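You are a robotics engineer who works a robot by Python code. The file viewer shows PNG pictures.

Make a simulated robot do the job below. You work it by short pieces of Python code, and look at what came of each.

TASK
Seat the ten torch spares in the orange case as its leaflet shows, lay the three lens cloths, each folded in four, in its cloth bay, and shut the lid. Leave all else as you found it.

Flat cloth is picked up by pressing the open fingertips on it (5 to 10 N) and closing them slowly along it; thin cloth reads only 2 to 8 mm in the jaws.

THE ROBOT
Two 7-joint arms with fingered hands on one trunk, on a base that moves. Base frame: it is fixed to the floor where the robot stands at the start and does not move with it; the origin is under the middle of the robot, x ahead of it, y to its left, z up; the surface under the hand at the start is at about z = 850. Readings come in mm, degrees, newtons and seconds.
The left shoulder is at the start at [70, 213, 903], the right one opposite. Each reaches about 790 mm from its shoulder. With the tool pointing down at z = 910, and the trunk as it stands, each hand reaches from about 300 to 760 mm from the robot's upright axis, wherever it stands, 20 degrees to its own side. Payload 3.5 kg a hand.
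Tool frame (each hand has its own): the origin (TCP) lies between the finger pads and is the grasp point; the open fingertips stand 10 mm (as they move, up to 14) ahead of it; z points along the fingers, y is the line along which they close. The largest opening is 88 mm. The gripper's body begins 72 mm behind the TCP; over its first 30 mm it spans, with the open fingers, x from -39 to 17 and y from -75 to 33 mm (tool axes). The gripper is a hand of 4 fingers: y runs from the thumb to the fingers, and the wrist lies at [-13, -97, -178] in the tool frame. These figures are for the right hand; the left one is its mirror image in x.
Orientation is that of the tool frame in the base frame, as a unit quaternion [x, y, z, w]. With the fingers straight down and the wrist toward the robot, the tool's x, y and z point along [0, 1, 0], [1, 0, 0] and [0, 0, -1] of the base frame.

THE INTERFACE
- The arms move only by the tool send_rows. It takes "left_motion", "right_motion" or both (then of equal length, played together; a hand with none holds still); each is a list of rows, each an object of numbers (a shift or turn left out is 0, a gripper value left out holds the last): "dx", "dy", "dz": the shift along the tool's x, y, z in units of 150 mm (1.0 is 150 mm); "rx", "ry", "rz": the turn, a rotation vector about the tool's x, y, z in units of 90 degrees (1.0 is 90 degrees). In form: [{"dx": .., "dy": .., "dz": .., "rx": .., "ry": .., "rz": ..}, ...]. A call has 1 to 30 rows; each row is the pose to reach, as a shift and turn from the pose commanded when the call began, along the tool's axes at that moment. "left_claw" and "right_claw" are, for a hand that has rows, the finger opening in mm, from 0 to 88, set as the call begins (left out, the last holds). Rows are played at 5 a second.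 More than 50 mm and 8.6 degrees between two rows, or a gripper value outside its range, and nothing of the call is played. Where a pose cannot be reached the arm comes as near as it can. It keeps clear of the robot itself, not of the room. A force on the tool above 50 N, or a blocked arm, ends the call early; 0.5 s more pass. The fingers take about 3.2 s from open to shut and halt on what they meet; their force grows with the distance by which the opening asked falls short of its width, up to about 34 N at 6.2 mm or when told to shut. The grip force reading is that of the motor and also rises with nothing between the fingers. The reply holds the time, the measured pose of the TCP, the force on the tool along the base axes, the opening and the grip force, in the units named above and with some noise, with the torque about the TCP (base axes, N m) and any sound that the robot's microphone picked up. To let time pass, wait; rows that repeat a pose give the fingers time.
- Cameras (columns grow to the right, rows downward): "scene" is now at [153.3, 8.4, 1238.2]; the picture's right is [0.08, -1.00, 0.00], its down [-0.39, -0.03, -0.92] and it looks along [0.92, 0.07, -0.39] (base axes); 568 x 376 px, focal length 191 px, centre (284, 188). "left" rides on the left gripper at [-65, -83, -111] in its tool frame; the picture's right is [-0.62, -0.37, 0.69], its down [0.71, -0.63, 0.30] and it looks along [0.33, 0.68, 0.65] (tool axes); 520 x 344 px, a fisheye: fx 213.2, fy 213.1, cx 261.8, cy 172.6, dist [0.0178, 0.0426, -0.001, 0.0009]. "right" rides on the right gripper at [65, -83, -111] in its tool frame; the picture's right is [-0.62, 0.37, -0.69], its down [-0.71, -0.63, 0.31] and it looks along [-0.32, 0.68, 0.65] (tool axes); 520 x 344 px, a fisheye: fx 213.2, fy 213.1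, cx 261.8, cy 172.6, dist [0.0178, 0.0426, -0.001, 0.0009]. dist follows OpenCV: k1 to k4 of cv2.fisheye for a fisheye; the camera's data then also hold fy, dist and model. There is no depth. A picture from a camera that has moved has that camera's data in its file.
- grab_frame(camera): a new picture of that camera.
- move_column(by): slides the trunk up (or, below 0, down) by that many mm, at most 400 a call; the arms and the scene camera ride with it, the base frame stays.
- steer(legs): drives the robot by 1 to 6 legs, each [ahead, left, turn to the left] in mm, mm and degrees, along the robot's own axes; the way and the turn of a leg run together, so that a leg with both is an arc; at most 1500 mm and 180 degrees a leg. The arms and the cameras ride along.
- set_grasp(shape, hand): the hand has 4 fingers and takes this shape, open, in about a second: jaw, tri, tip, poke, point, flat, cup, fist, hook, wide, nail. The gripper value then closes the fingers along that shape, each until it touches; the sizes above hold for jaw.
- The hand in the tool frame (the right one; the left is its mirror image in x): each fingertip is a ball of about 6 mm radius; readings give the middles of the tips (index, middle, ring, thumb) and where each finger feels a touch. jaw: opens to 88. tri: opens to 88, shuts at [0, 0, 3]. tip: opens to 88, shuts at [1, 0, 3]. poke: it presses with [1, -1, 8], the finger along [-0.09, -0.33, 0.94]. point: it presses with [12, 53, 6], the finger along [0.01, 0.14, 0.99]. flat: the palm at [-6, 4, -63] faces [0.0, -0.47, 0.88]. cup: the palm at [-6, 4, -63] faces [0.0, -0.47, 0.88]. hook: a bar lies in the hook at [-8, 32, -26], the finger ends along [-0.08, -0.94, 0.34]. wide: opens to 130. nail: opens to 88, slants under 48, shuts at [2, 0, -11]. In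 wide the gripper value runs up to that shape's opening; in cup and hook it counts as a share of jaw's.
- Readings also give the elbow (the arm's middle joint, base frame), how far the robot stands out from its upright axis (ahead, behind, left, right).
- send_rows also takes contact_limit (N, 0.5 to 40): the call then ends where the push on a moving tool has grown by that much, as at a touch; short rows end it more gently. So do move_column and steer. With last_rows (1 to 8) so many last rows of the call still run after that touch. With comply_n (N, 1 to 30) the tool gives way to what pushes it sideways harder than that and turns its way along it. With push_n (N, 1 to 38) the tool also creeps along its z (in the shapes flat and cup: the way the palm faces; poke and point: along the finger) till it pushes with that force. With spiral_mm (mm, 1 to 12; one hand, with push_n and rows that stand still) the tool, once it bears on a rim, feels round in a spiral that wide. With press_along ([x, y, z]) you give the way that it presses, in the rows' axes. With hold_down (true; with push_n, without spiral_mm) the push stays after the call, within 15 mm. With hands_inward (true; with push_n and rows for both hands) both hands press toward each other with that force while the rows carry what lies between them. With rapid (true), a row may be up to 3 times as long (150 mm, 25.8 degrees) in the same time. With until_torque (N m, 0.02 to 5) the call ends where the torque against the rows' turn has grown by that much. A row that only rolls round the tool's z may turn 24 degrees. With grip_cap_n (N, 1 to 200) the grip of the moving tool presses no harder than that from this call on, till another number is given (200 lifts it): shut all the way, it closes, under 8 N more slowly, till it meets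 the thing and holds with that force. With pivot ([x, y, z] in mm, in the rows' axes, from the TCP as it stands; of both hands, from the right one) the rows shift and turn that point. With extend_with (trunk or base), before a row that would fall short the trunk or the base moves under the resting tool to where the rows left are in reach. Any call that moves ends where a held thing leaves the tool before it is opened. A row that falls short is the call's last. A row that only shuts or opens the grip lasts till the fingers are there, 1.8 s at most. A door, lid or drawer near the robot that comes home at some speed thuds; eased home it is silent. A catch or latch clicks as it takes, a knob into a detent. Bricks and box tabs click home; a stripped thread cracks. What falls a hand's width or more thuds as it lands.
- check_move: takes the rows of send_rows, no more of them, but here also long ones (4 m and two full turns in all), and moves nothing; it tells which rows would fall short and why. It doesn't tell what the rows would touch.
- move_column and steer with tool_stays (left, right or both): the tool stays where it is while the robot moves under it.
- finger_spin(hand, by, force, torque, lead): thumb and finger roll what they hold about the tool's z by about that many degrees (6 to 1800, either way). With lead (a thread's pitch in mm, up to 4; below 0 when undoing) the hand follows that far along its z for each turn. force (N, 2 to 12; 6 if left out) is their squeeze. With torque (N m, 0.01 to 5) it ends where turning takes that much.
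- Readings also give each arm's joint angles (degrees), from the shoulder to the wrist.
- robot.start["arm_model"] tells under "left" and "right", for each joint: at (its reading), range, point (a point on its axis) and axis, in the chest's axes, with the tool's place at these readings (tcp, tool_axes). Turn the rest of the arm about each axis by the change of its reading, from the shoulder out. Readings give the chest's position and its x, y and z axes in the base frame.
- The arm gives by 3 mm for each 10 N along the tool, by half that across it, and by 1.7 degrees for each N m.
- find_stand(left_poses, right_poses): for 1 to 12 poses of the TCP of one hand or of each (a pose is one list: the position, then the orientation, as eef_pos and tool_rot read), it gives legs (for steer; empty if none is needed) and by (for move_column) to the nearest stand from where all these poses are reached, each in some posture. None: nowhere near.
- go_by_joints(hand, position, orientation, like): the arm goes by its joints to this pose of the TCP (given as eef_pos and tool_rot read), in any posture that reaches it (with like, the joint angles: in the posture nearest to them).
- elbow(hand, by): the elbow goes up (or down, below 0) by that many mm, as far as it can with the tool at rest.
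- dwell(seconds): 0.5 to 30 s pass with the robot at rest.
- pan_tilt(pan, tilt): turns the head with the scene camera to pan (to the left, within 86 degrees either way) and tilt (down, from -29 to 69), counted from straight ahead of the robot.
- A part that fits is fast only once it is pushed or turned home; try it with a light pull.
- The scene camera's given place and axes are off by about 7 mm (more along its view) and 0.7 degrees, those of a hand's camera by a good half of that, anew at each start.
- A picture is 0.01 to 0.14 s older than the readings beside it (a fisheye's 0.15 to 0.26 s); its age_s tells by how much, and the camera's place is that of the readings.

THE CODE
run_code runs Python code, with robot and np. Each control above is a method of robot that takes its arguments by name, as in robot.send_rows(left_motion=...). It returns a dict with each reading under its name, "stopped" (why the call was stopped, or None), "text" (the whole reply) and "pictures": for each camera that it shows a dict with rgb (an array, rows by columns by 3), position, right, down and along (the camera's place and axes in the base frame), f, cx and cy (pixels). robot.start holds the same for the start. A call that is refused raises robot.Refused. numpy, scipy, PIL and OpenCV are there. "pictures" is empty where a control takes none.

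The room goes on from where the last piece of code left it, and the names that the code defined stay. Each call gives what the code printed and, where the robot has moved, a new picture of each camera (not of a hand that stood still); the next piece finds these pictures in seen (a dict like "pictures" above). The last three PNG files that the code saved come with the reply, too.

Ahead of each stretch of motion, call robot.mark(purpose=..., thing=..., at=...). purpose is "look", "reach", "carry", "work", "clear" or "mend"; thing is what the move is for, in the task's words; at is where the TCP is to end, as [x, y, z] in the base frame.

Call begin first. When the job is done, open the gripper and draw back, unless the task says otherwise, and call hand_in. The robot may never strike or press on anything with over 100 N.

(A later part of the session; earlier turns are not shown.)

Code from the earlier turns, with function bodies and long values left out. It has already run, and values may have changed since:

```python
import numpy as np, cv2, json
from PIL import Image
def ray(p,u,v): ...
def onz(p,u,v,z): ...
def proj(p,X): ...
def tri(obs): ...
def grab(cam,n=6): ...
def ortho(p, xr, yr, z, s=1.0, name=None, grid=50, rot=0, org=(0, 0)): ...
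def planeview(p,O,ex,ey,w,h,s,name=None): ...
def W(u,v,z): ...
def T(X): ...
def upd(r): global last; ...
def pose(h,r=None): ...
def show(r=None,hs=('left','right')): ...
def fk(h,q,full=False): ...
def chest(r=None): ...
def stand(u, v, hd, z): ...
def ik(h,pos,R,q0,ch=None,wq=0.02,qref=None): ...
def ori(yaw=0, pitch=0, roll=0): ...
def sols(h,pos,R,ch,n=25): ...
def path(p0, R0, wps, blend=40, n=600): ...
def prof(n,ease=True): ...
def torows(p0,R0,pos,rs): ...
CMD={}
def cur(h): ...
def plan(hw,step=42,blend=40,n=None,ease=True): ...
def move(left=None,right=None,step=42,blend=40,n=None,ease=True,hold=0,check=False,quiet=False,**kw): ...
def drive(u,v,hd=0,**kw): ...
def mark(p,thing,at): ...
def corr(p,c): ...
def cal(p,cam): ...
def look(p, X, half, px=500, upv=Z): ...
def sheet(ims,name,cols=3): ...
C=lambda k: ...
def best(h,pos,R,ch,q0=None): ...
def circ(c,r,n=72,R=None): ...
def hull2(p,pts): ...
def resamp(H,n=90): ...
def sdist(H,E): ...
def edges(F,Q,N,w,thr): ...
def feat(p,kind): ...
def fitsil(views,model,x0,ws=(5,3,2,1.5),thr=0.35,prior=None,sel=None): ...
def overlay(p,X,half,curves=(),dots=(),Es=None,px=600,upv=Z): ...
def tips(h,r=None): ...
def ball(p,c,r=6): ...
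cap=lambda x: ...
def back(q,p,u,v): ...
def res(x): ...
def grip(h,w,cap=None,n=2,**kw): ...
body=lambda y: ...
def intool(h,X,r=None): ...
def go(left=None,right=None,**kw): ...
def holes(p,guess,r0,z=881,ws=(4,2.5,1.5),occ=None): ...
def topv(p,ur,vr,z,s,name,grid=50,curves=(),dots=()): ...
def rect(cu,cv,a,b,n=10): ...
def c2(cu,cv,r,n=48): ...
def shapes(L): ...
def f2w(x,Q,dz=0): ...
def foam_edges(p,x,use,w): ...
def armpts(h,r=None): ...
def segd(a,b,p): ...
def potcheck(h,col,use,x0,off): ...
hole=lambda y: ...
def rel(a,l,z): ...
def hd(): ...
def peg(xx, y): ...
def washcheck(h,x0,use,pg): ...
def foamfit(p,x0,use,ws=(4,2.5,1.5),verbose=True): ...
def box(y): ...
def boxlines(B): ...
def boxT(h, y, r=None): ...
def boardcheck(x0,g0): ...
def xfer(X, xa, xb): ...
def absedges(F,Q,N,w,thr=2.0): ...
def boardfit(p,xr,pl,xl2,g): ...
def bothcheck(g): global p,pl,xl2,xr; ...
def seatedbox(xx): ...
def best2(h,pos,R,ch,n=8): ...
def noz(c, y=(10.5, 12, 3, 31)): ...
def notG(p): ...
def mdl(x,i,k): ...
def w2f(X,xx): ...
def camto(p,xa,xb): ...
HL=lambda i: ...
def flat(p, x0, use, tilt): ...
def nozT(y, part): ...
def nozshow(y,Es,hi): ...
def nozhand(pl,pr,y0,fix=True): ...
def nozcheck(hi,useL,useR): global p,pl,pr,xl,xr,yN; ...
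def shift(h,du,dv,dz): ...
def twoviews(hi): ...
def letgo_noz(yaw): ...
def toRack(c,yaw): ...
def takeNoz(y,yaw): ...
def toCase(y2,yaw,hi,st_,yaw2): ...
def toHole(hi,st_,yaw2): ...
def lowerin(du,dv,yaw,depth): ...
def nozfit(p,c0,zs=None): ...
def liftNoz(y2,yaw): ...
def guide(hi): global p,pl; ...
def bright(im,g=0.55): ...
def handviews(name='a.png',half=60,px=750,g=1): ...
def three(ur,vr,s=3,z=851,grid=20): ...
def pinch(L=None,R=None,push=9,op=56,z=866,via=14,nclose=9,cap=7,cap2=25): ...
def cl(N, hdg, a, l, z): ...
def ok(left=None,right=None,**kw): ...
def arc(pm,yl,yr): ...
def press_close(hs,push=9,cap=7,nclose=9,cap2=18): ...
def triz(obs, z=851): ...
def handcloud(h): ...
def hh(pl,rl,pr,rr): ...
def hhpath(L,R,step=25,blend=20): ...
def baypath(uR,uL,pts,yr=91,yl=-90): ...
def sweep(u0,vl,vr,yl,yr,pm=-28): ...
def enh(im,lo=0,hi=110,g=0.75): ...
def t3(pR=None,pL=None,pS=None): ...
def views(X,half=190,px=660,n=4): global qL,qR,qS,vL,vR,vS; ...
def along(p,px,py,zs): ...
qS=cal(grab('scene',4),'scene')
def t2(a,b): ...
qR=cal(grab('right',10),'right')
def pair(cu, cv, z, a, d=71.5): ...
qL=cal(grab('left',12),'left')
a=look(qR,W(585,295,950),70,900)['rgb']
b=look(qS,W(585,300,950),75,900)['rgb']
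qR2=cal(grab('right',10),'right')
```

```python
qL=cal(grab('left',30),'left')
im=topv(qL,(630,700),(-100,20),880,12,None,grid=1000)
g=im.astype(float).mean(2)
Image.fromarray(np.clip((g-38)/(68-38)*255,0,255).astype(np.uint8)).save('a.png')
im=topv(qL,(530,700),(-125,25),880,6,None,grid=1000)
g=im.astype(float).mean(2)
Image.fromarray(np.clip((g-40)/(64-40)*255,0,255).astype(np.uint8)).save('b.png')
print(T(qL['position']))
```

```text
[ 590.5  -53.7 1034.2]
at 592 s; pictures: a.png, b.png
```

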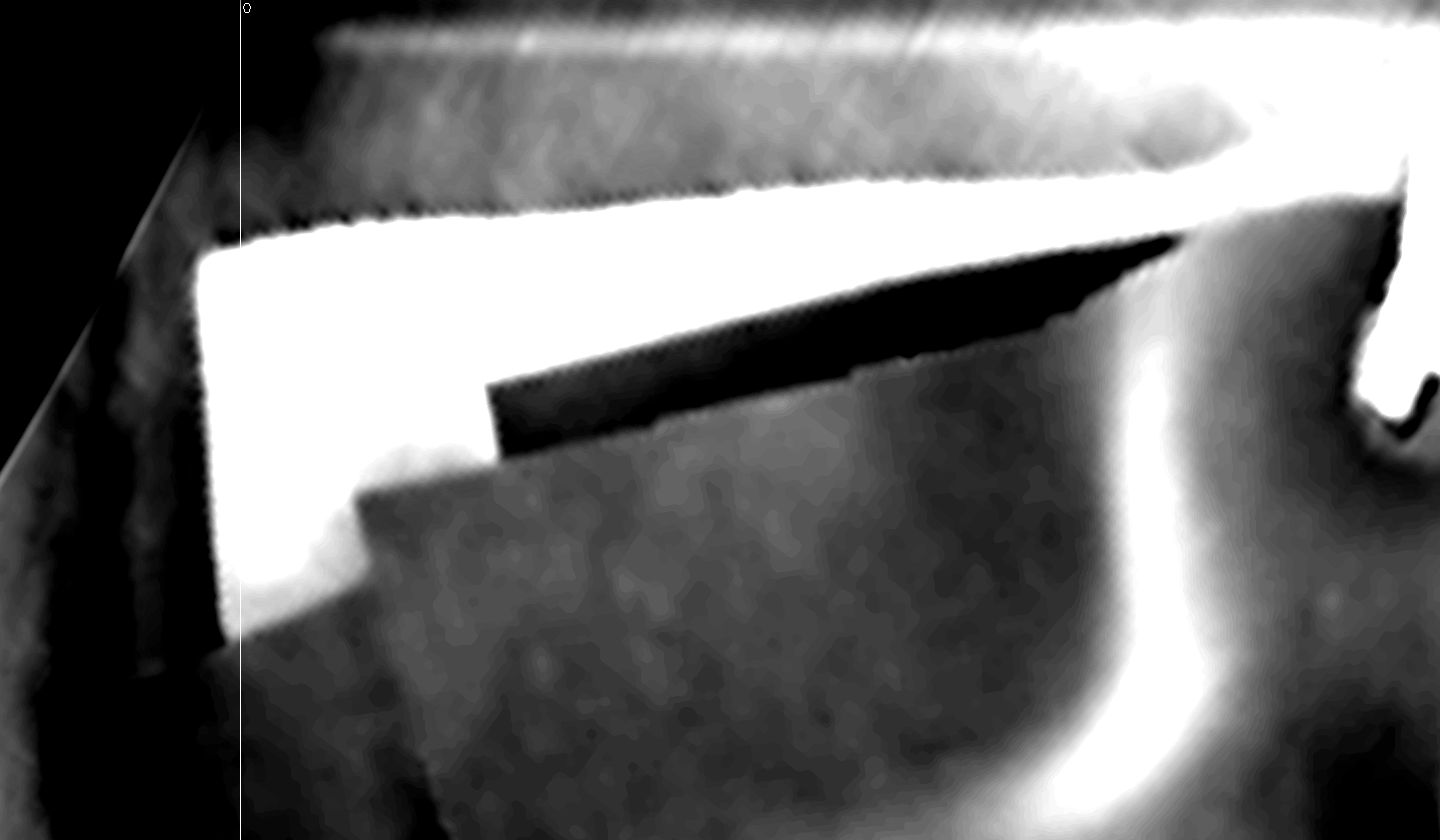

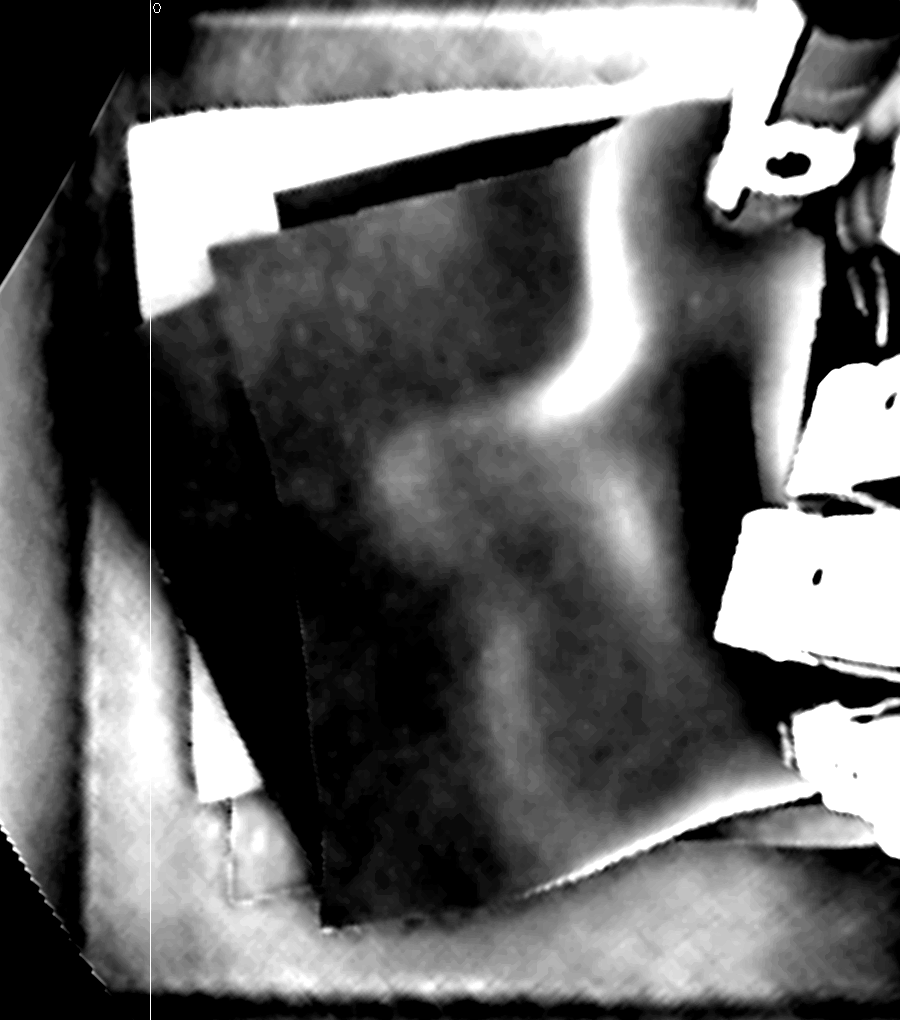

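```python
a1=baypath(589,657,[(-109,907,15)])
a2=baypath(589,657,[(-114,920,14),(-118,943,10),(-110,970,3)])
print(ok(a1['left']+a2['left'],a1['right']+a2['right'],step=14,blend=12))
mark('clear','grey lens cloth',W(657,-110,968))
r=go(**a1,n=4,ease=False,left_claw=28,right_claw=28)
qa=cal(grab('left',16),'left')
r=go(**a2,step=14,blend=12)
q=three((480,780),(-200,140),s=2.4,z=885)
```

```text
['every row is in reach']
t 592.9 stopped: None base [150.0, 116.7, 17.4] chest z 1180.3
left uvz [ 657.2 -108.9  905.5] q [0.979, 0.152, -0.022, -0.133] F [0.3, -0.4, -0.1] M [0.05, 0.05, -0.02] w 28.8 g 0.0 J [106.7, -23.7, 46.7, 55.0, 25.8, -37.8, -76.1] elb [ 506.3  142.  1236. ]
right uvz [ 589.4 -108.9  907.4] q [-0.159, 0.979, 0.129, -0.022] F [0.6, 0.2, 0.0] M [0.0, 0.06, 0.06] w 28.8 g 0.0 J [125.7, 38.1, 4.1, 108.9, -25.5, -34.5, -105.2] elb [ 454.2 -326.5 1293.1]
  > left joints allow a turn about the tool's z of: [0.0, -30.0]
  > right joints allow a turn about the tool's z of: [160.0, -70.0]
  > stops so far: 1
t 594.6 stopped: None base [150.0, 116.7, 17.4] chest z 1180.2
left uvz [ 656.7 -109.8  968.1] q [0.988, 0.154, -0.003, -0.023] F [0.0, -0.3, -0.4] M [0.02, -0.01, 0.0] w 29.0 g 0.1 J [111.0, -9.6, 58.6, 69.6, 23.3, -29.9, -78.0] elb [ 523.2  205.6 1268.8]
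right uvz [ 588.7 -109.9  969.5] q [-0.162, 0.987, 0.026, -0.004] F [0.6, 0.2, -0.1] M [-0.02, 0.06, 0.03] w 29.0 g 0.1 J [142.8, 30.0, 2.5, 116.3, -15.9, -34.1, -98.0] elb [ 425.4 -292.1 1366.9]
  > left joints allow a turn about the tool's z of: [30.0, -70.0]
  > right joints allow a turn about the tool's z of: [140.0, -70.0]
  > stops so far: 1
at 595 s; pictures: scene, right, left, a.png, b.png
```

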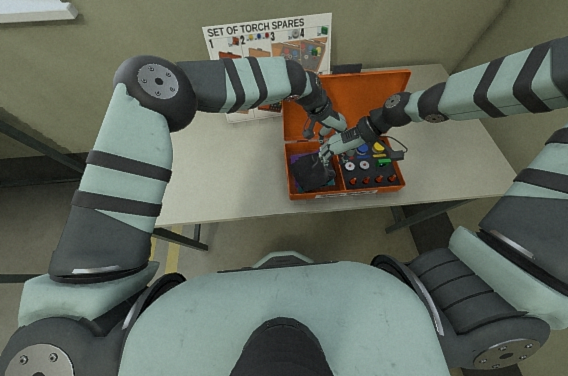

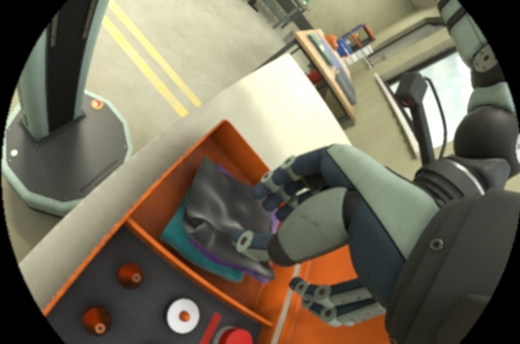

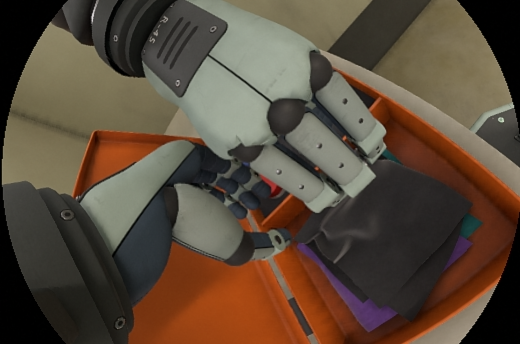

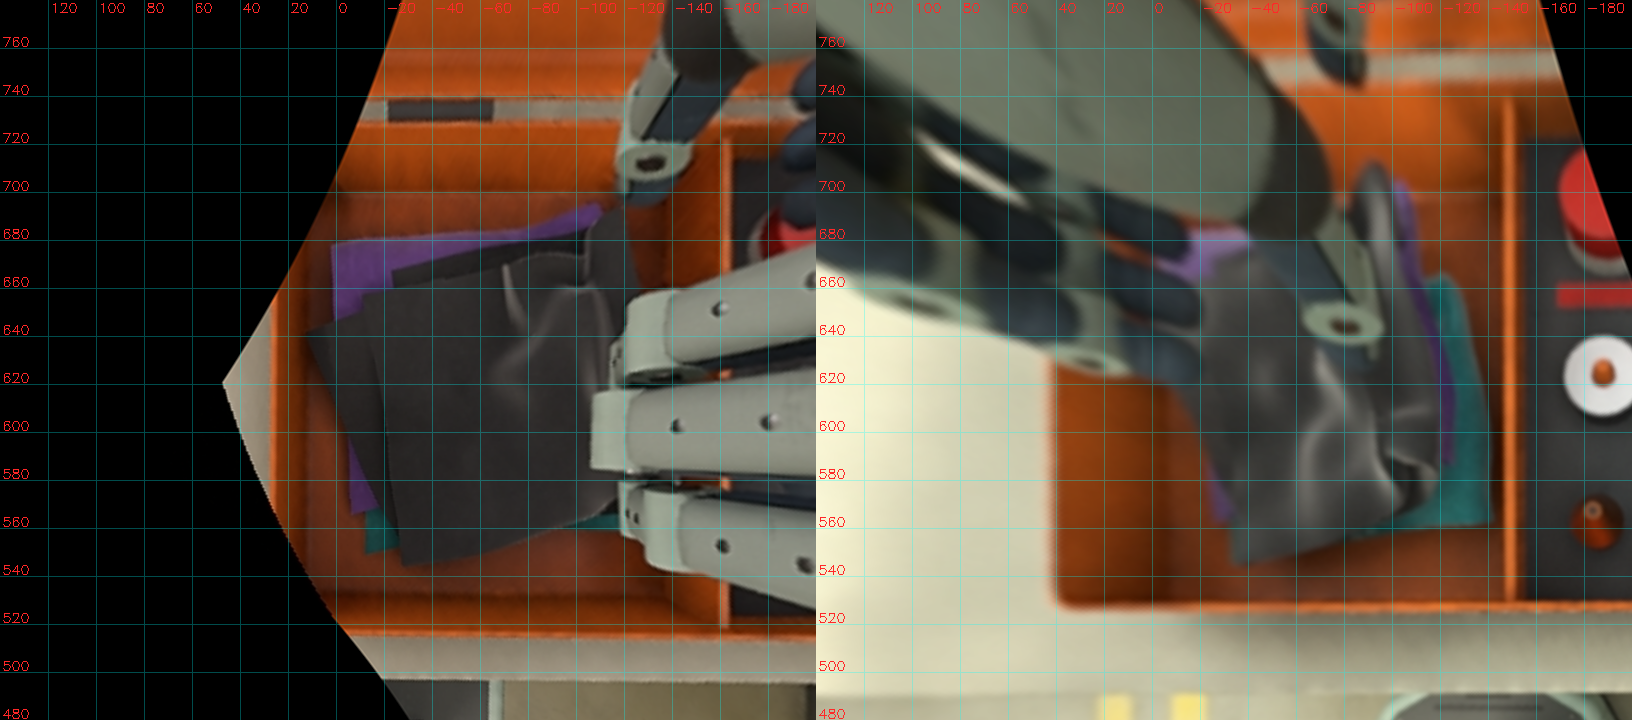

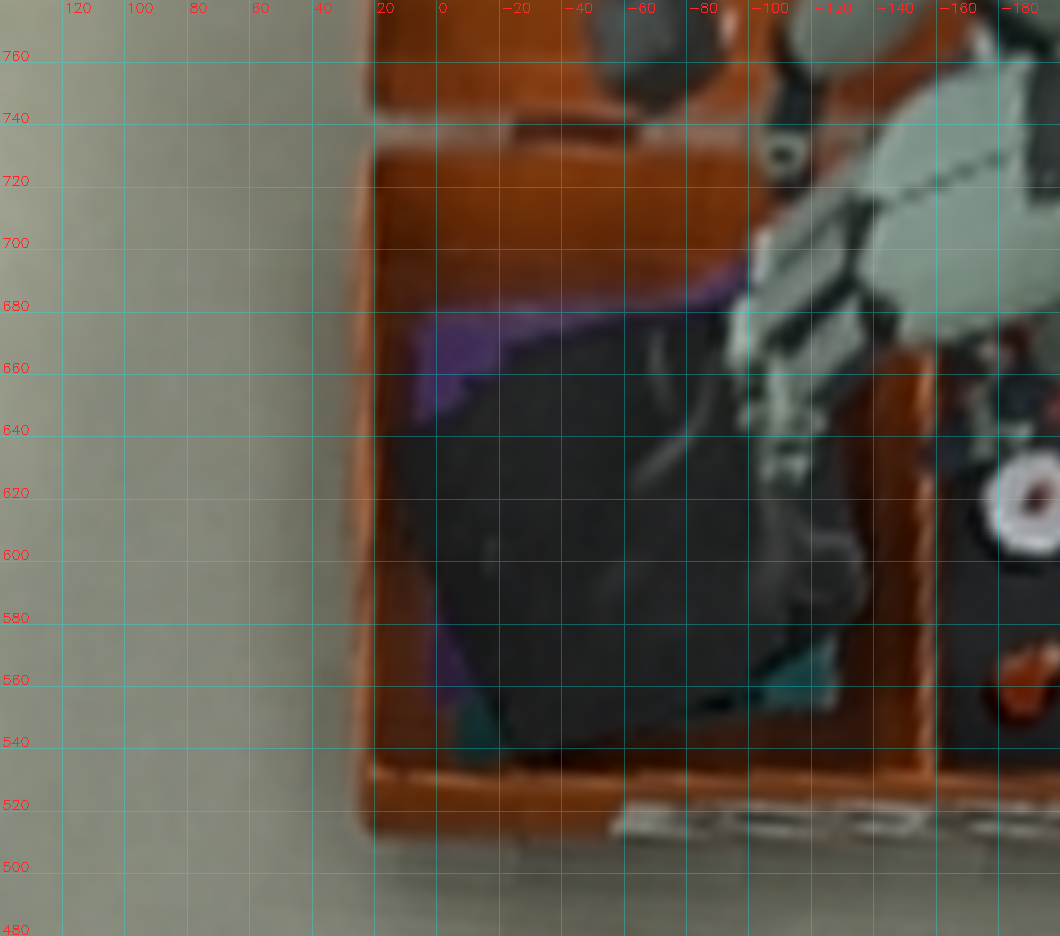

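```python
qL=cal(grab('left',20),'left'); qR=cal(grab('right',12),'right'); qS=cal(grab('scene',12),'scene')
X=W(620,-65,890)
vL,vS,vR=[look(p,X,100,950) for p in (qL,qS,qR)]
sheet([enh(vL['rgb'],25,110),enh(vR['rgb'],25,170)],'a.png',2)
Image.fromarray(enh(vS['rgb'],5,90)).save('b.png')
print(T(qL['position']),T(qR['position']),T(qS['position']))
```

```text
[ 589.9  -31.4 1083. ] [ 522.3 -199.1 1079.4] [ 300.3   58.2 1446.5]
at 595 s; pictures: a.png, b.png
```

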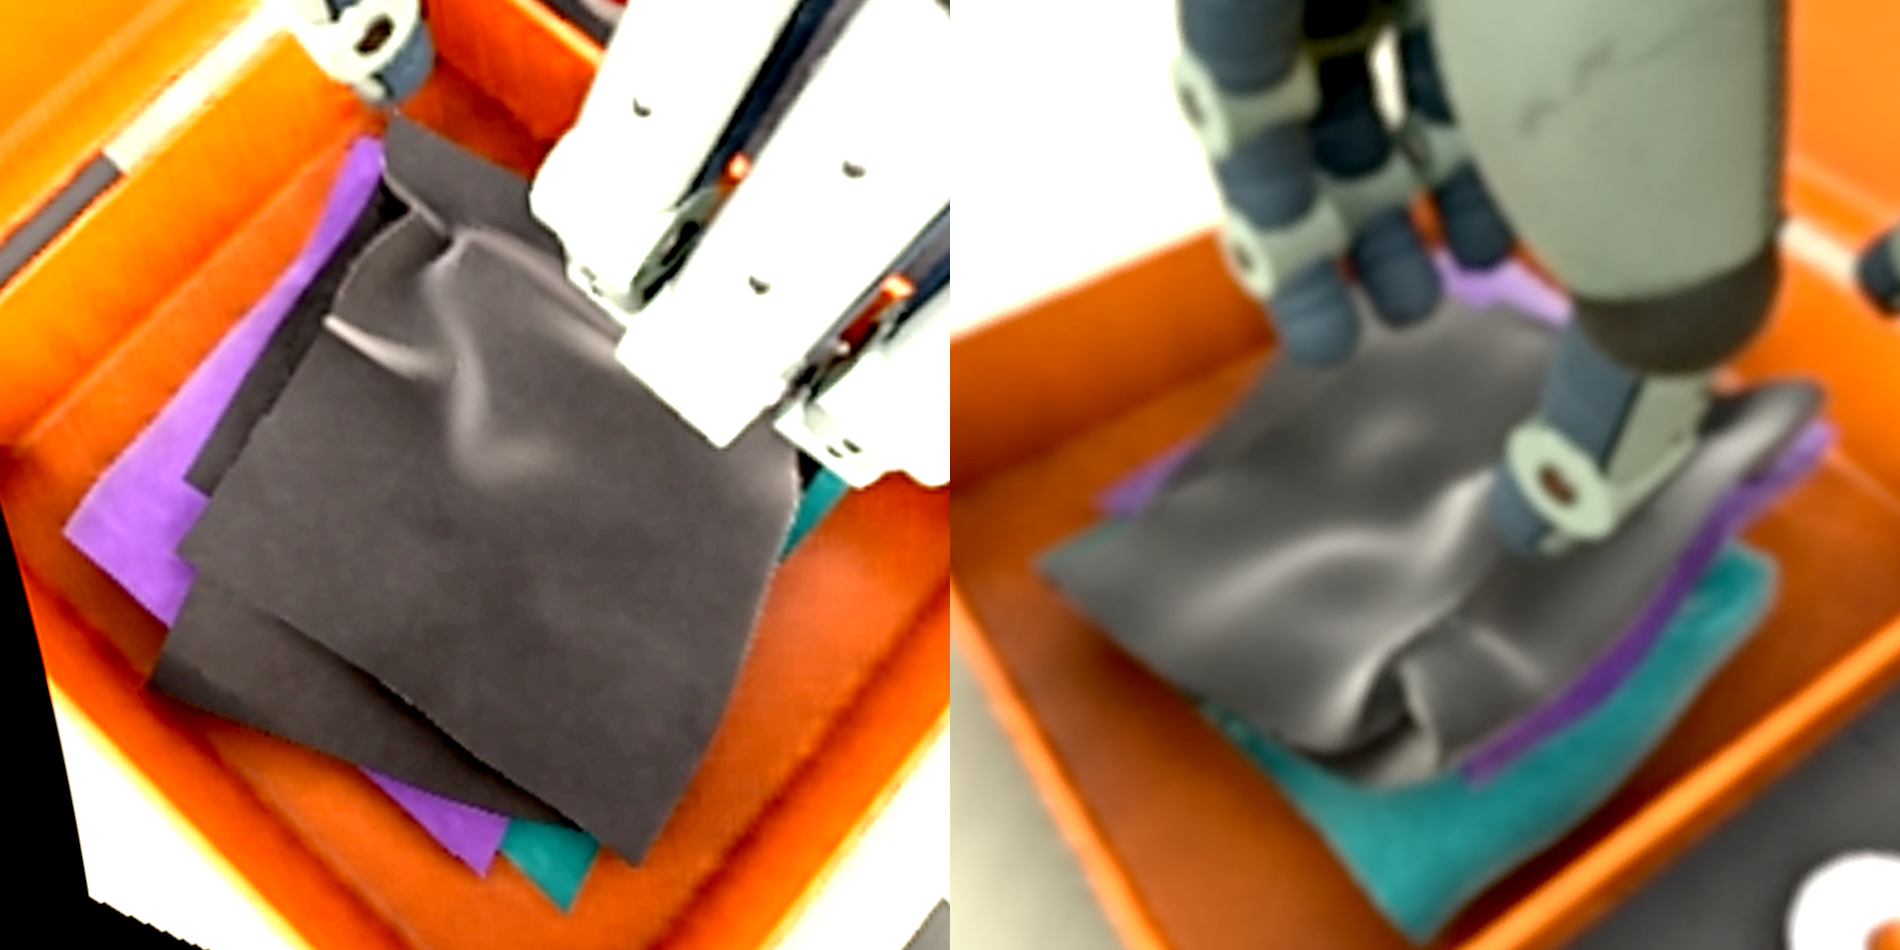

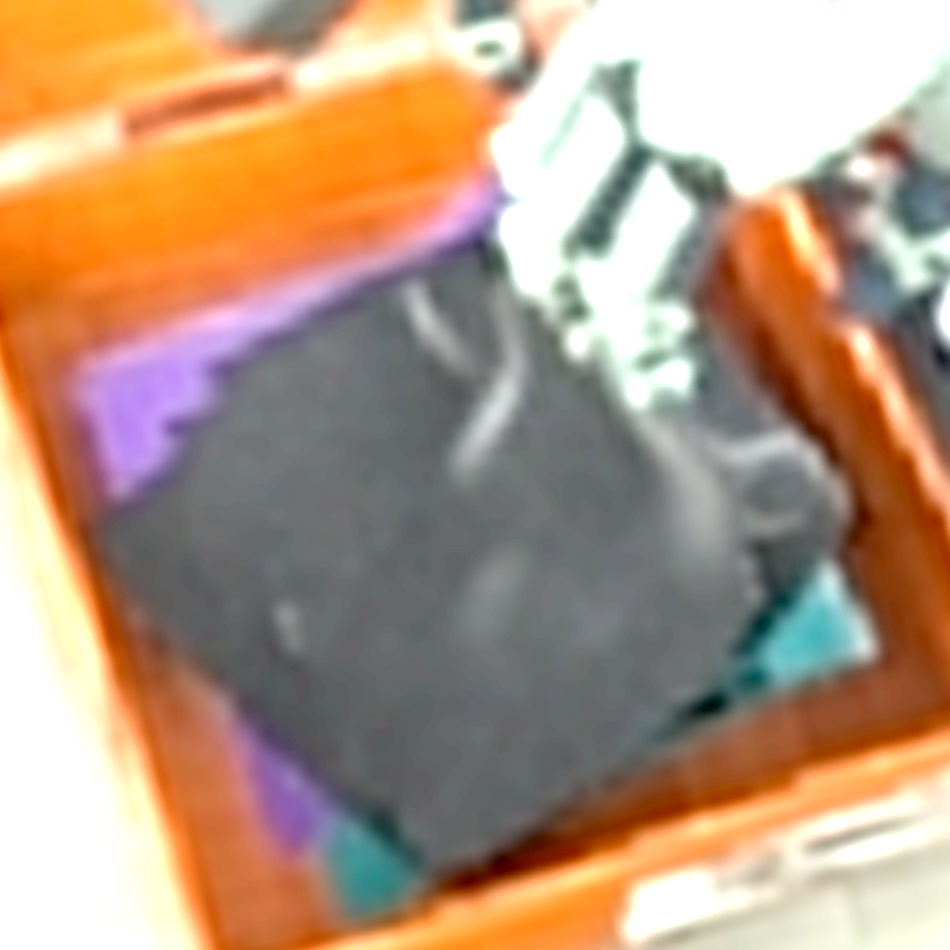

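```python
P={'g1 far-left':((530,303),(178,552),None),'purple far-left':((485,255),(65,530),(70,365)),'purple near-left':((147,497),(485,878),(300,858)),'teal near-left':((85,570),(567,912),(350,925)),'g near-left':((97,552),(640,868),(435,880)),'g far-right':((865,385),(395,112),None),'purple far-right':((882,432),(365,138),(495,180)),'g near-right top':((455,655),None,(730,455)),'g2 corner':(None,(150,685),(95,530))}
for k,(a,b,c) in P.items(): print(k,t3(a,b,c))
va=look(qa,W(660,-50,885),50,950); vb=look(qL,W(660,-50,885),50,950)
sheet([enh(va['rgb'],25,100),enh(vb['rgb'],25,100)],'a.png',2)
```

```text
g1 far-left (array([666.6, -13.4, 875.2]), [7.2, 7.2])
purple far-left (array([679.2,   4.4, 879.9]), [5.2, 2.5, 4.3])
purple near-left (array([564.2,  -4.3, 861.8]), [3.1, 2.0, 1.3])
teal near-left (array([545.9, -10.4, 857.2]), [1.9, 2.4, 1.5])
g near-left (array([544.2, -27.2, 877.8]), [4.4, 2.4, 2.7])
g far-right (array([ 681.2, -107.8,  913.5]), [2.2, 2.2])
purple far-right (array([ 695.6, -104.6,  887.2]), [4.9, 4.6, 6.7])
g near-right top (array([ 586.8, -109.7,  914.3]), [4.6, 4.6])
g2 corner (array([642.5,  12.9, 879.1]), [0.0, 0.0])
at 595 s; pictures: a.png
```

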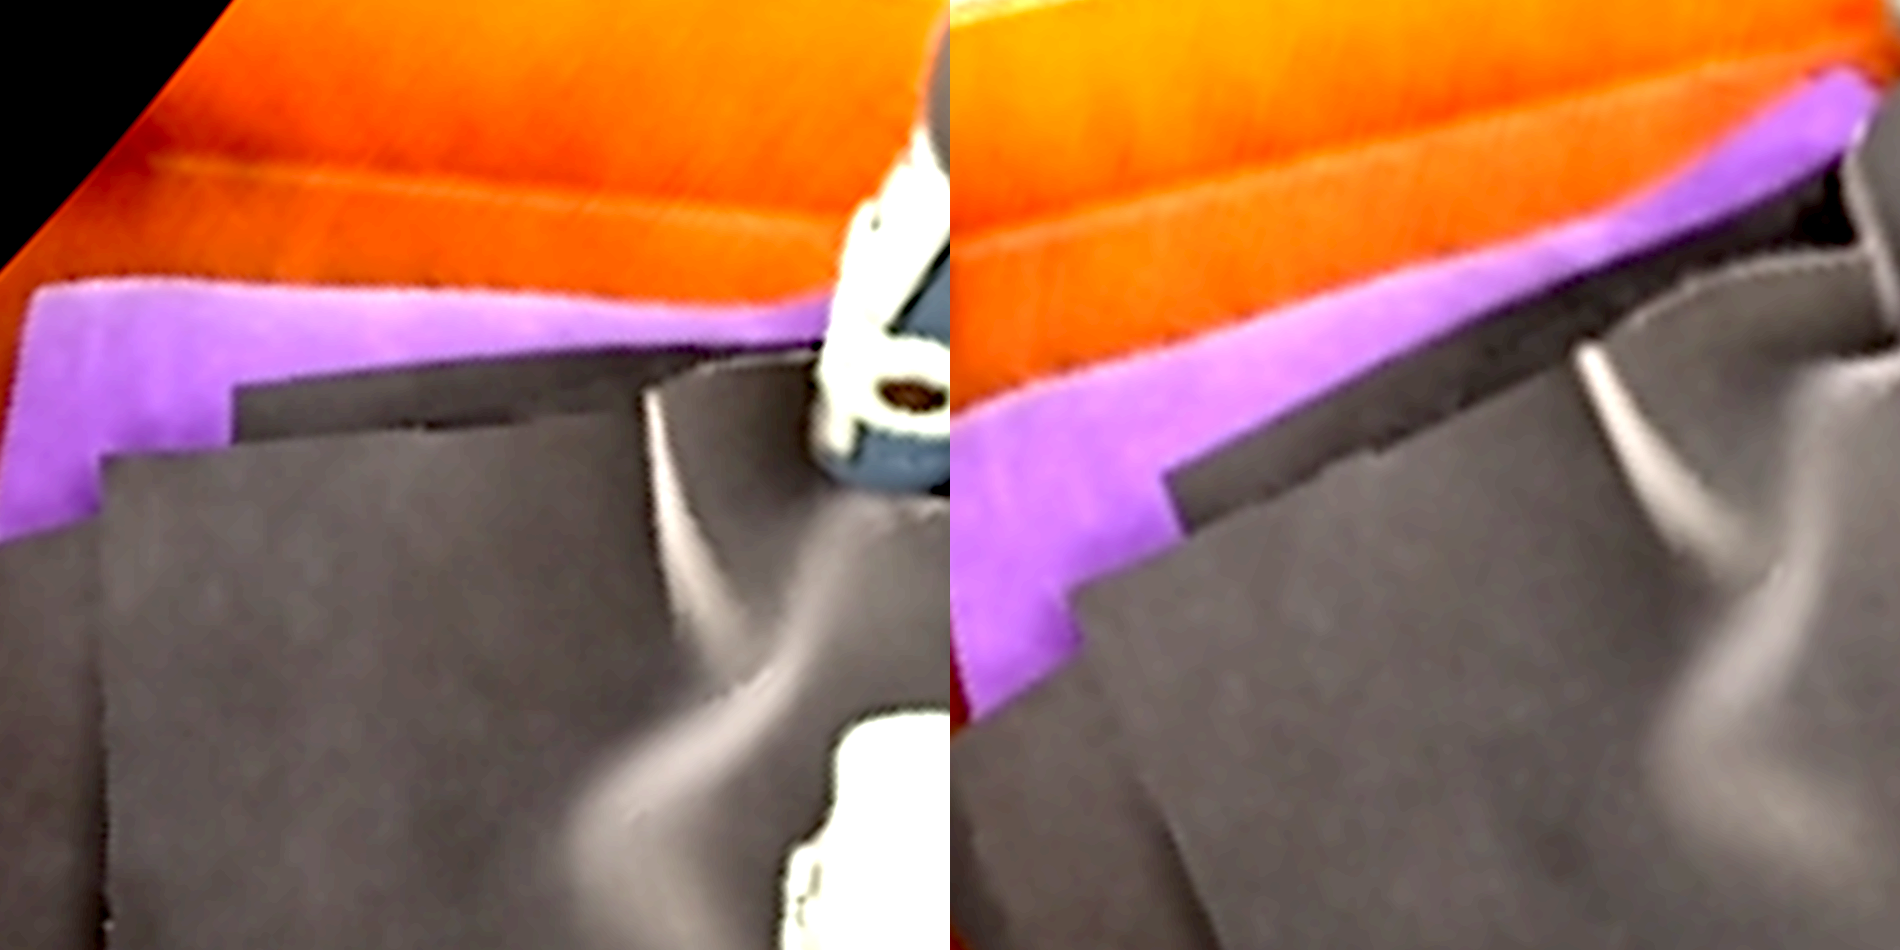

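```python
a=baypath(592,655,[(-84,935,5),(-80,909,8),(-104,906,10),(-126,903,10),(-128,930,6),(-116,972,0)])
print(ok(a['left'],a['right'],step=12,blend=8)); print(np.round(hhpath(a['left'],a['right'],12,8)))
```

```text
['every row is in reach']
[8. 6. 5. 4. 3. 3. 3. 3. 3. 3. 3. 3. 4. 4. 4. 4. 4.]
at 595 s; pictures: scene
```

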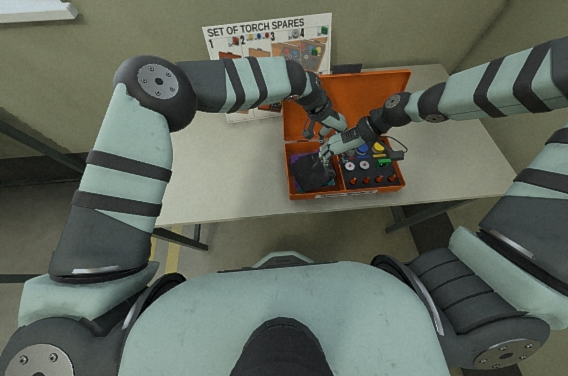

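```python
a=baypath(589,657,[(-82,936,5),(-77,908,8),(-100,905,10),(-123,903,10)])
b=baypath(589,657,[(-126,928,6),(-116,972,0)])
mark('work','grey lens cloth',W(657,-123,901))
r=go(a['left']+b['left'],a['right']+b['right'],step=11,blend=8,left_claw=13,right_claw=13)
qL=cal(grab('left',12),'left'); qR=cal(grab('right',8),'right'); qS=cal(grab('scene',8),'scene')
X=W(620,-65,890)
vL,vS,vR=[look(p,X,100,950) for p in (qL,qS,qR)]
sheet([enh(vL['rgb'],25,110),enh(vR['rgb'],25,170)],'a.png',2)
Image.fromarray(enh(vS['rgb'],5,90)).save('b.png')
```

```text
t 598.9 stopped: None base [150.0, 116.7, 17.4] chest z 1180.1
left uvz [ 656.3 -115.9  969.2] q [0.988, 0.153, 0.0, 0.0] F [0.1, -0.2, -0.5] M [-0.01, 0.01, -0.01] w 13.7 g 0.0 J [109.6, -8.4, 59.9, 70.1, 22.4, -28.6, -78.8] elb [ 526.2  211.  1264.1]
right uvz [ 589.1 -117.   972.6] q [-0.161, 0.987, 0.0, 0.002] F [0.6, 0.0, -0.2] M [0.0, 0.07, 0.03] w 13.0 g 0.1 J [144.6, 27.1, 0.9, 116.7, -15.9, -33.9, -97.1] elb [ 423.8 -280.2 1378. ]
  > left joints allow a turn about the tool's z of: [40.0, -70.0]
  > right joints allow a turn about the tool's z of: [130.0, -70.0]
  > stops so far: 1
at 599 s; pictures: scene, right, left, a.png, b.png
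```

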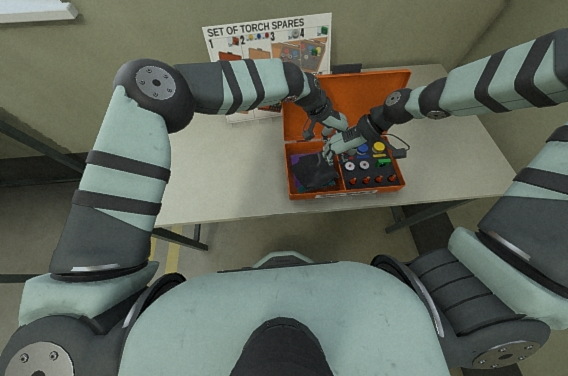

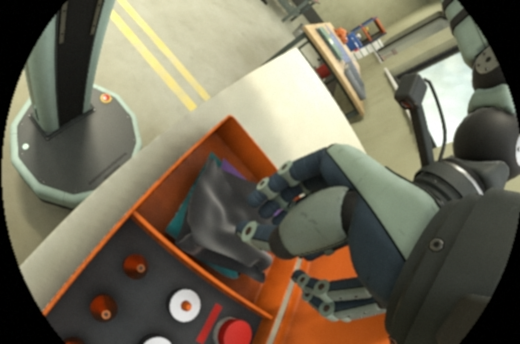

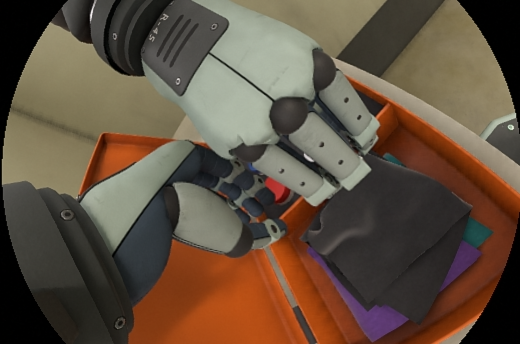

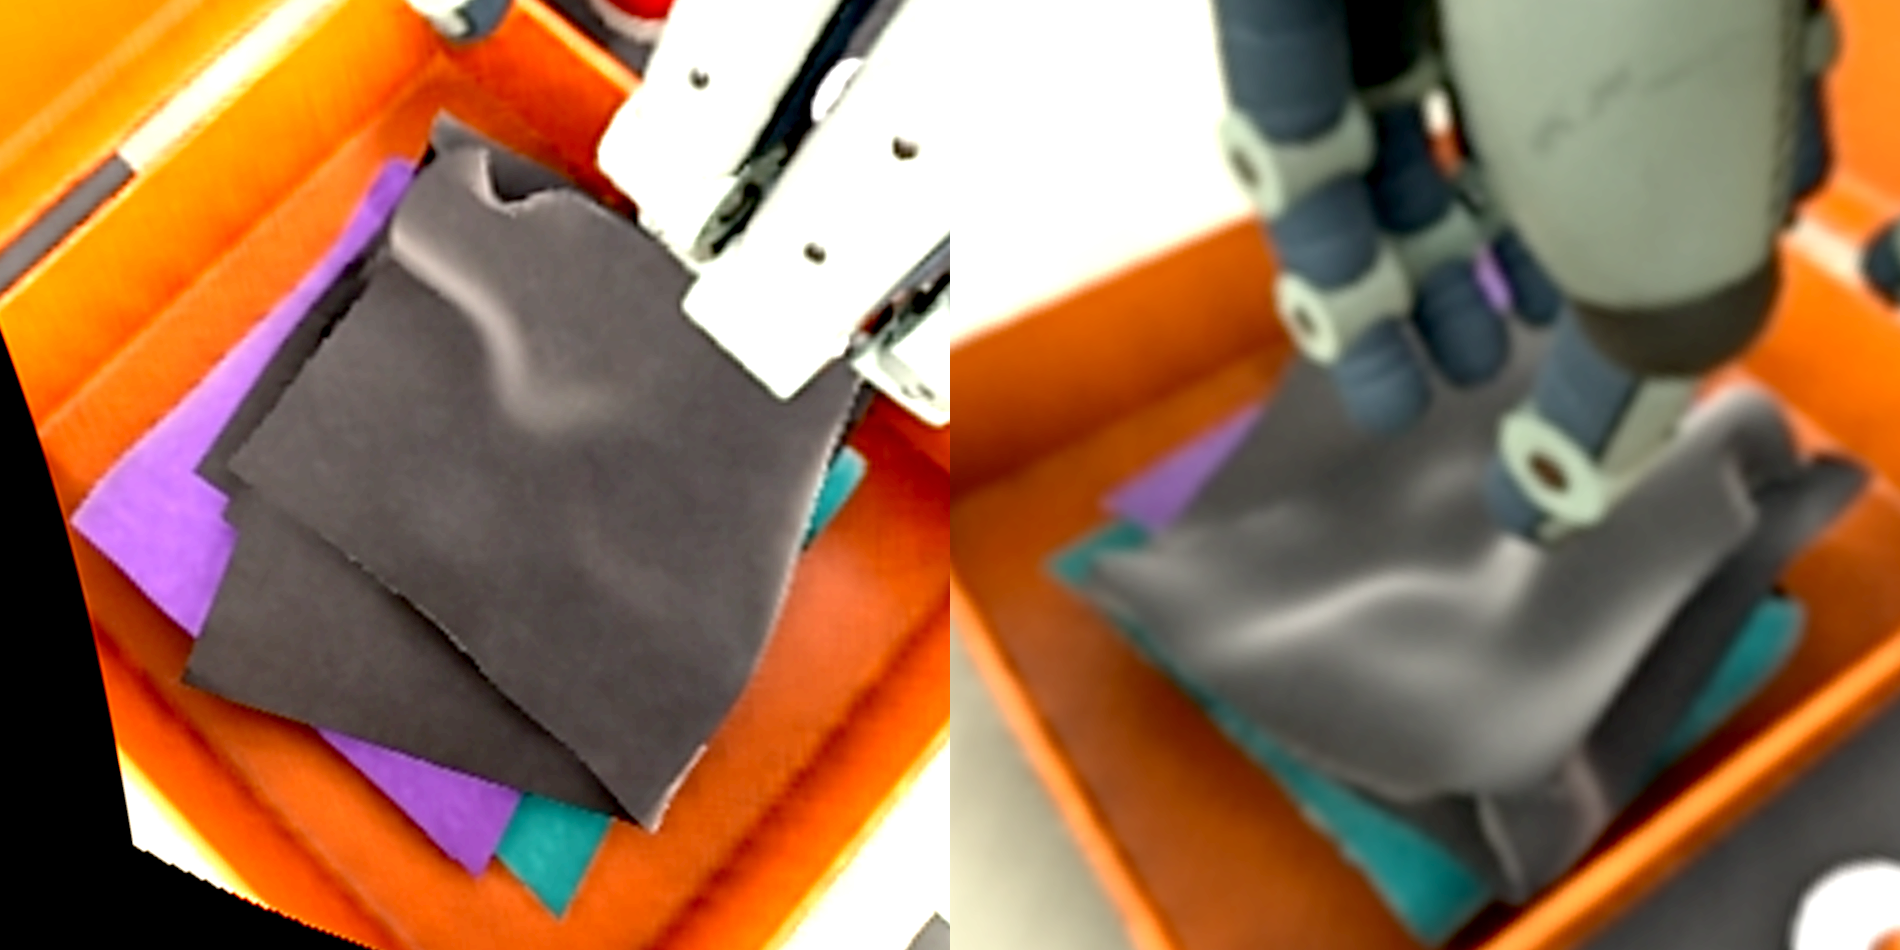

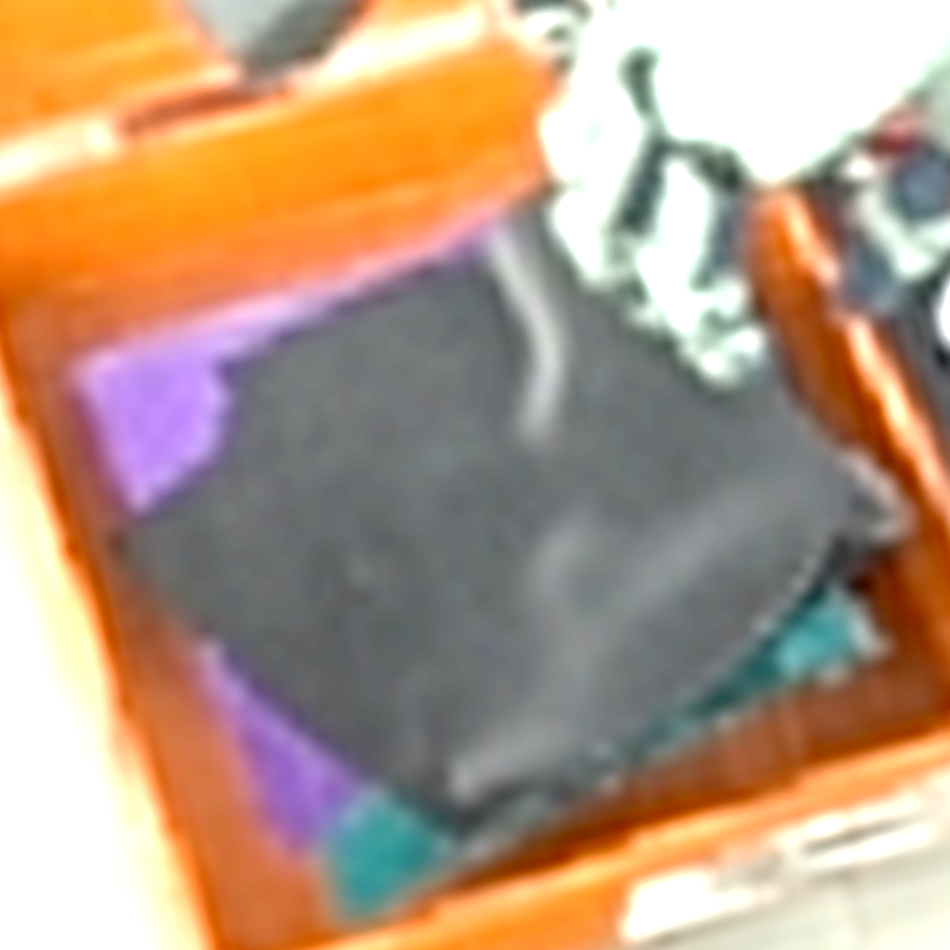

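```python
for k,p in {'L1':(230,467),'L4':(196,472),'L3':(222,518),'L2':(185,682),'fold end':(655,830),'purple FL':(72,522),'purple NL':(478,875)}.items():
    print(k,[T(onz(vL,*p,z)).tolist() for z in (872,880)])
print('L2',t3(None,(185,682),(112,545)))
print('far-right top',t3((800,390),(400,215),None),'far-right end',t3((918,470),(443,112),None),'near-right',t3((560,895),None,(885,560)),'near-right top',t3((620,740),None,(850,480)))
Image.fromarray(enh(topv(qL,(520,720),(-160,40),880,5.5,None,grid=20),25,100)).save('a.png')
Image.fromarray(enh(topv(qS,(520,720),(-160,40),880,5.5,None,grid=20),5,90)).save('b.png')
```

```text
L1 [[665.6, -30.9, 872.0], [662.6, -31.0, 880.0]]
L4 [[670.4, -24.7, 872.0], [667.3, -25.0, 880.0]]
L3 [[658.2, -21.4, 872.0], [655.6, -21.8, 880.0]]
L2 [[637.6, 9.3, 872.0], [635.8, 7.7, 880.0]]
fold end [[542.4, -37.6, 872.0], [544.3, -37.4, 880.0]]
purple FL [[682.5, 2.5, 872.0], [679.0, 1.2, 880.0]]
purple NL [[563.8, -5.6, 872.0], [564.8, -6.6, 880.0]]
L2 (array([637.3,   9.4, 877.7]), [1.5, 1.5])
far-right top (array([672.8, -95.6, 905.3]), [6.1, 6.1]) far-right end (array([ 684.4, -121.6,  898.1]), [4.0, 4.0]) near-right (array([ 580.9, -142.2,  873.4]), [2.4, 2.4]) near-right top (array([ 593.6, -135.2,  898.8]), [6.8, 6.8])
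at 599 s; pictures: a.png, b.png
```

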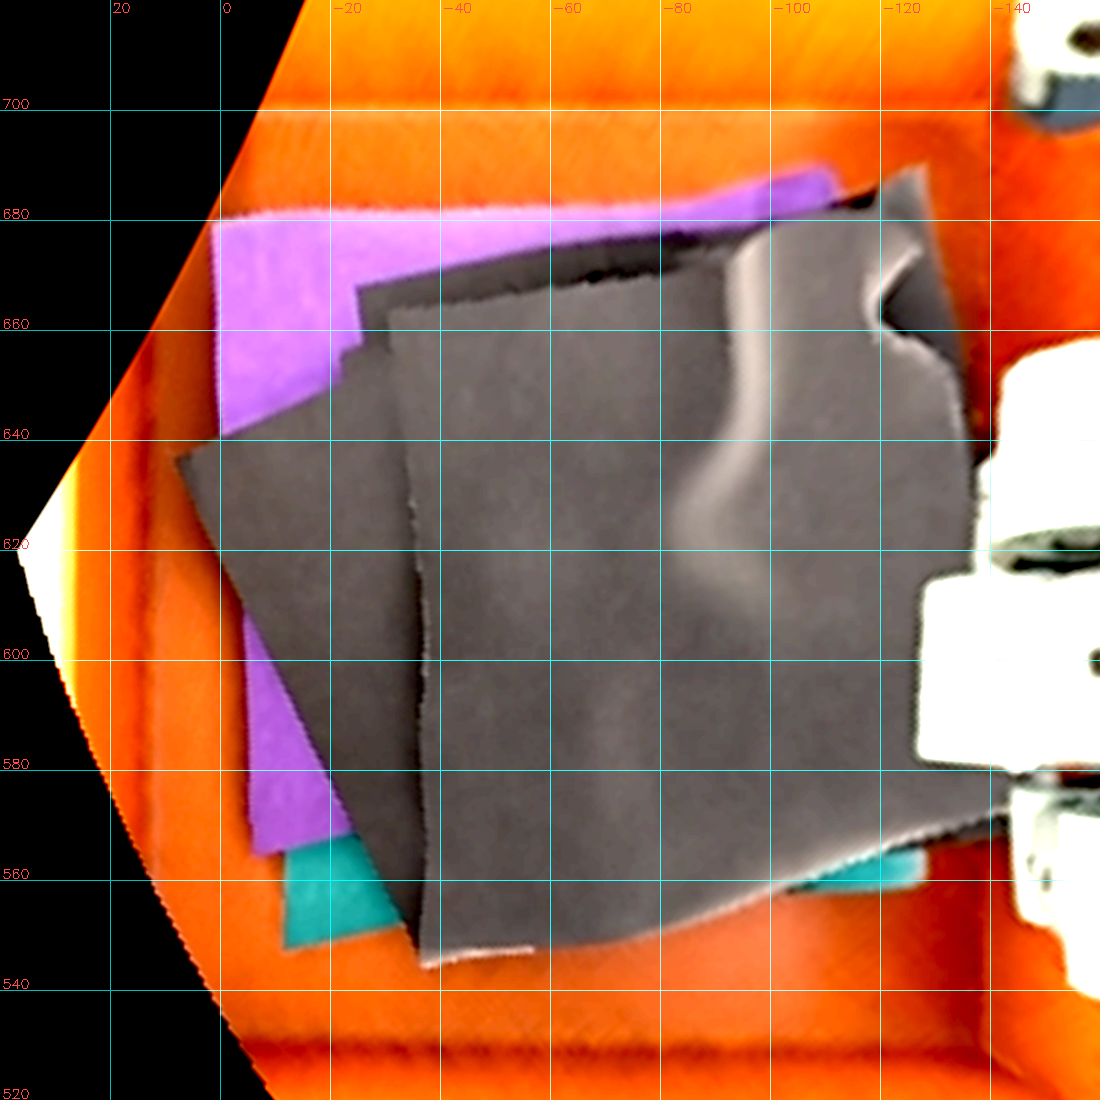

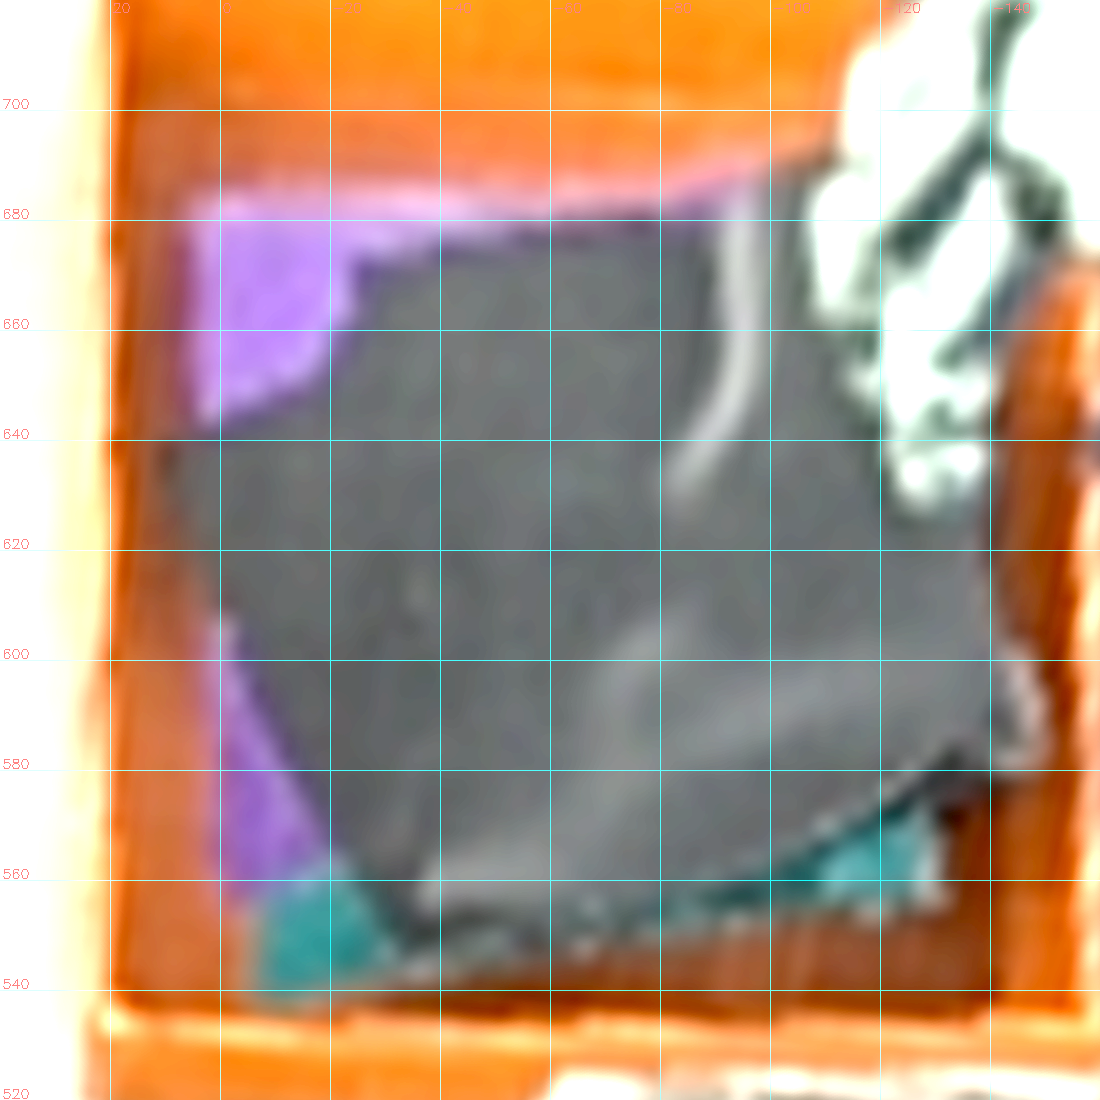

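```python
mark('reach','grey lens cloth',W(630,-4,900))
r=upd(robot.set_grasp(shape='poke',hand='left')); CMD.clear(); print(r['text'][:1500])
print(r['left_fingertips'])
```

```text
clock: 600.5
left_eef_pos: [661.0, 89.3, 969.5]
left_tool_rot: [0.988, 0.153, 0.0, 0.0]
left_force: [0.3, -0.1, -0.3]
left_moment: [0.0, 0.02, -0.03]
left_gripper_width: 0.0
left_grip_force: 0.1
left_shape: poke
left_fingertips: [[-1.5, 6.1, 3.9], [8.5, -2.4, -37.6], [20.8, -6.1, -42.1], [-9.1, 2.3, -31.1]]
left_joint angles: [109.6, -8.4, 59.9, 70.0, 22.3, -28.7, -78.8]
left_elbow: [437.1, 361.0, 1264.1]
right_eef_pos: [596.7, 67.7, 972.3]
right_tool_rot: [-0.161, 0.987, 0.0, 0.002]
right_force: [0.6, 0.0, -0.4]
right_moment: [0.02, 0.08, 0.03]
right_gripper_width: 13.0
right_grip_force: 0.0
right_shape: jaw
right_fingertips: [[5.8, 11.3, 3.5], [-8.7, 12.6, 2.9], [-23.2, 13.0, 0.1], [-0.1, -13.2, 2.6]]
right_joint angles: [144.5, 27.1, 0.9, 116.7, -15.9, -33.9, -97.1]
right_elbow: [488.9, -138.1, 1378.0]
trunk travel left (down, up): [-744.0, 96.0]
robot x, y, heading: [150.0, 116.7, 17.4]
stands out: [540.0, 260.0, 270.0, 420.0]
chest position: [154.6, 118.9, 1180.1]
chest axes: [[0.954, 0.2998, -0.0034], [-0.2998, 0.954, 0.0014], [0.0037, -0.0003, 1.0]]
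head pan, tilt: [-5.0, 66.0]
stops so far: 1
[[-1.5, 6.1, 3.9], [8.5, -2.4, -37.6], [20.8, -6.1, -42.1], [-9.1, 2.3, -31.1]]
at 600 s; pictures: scene, left
```

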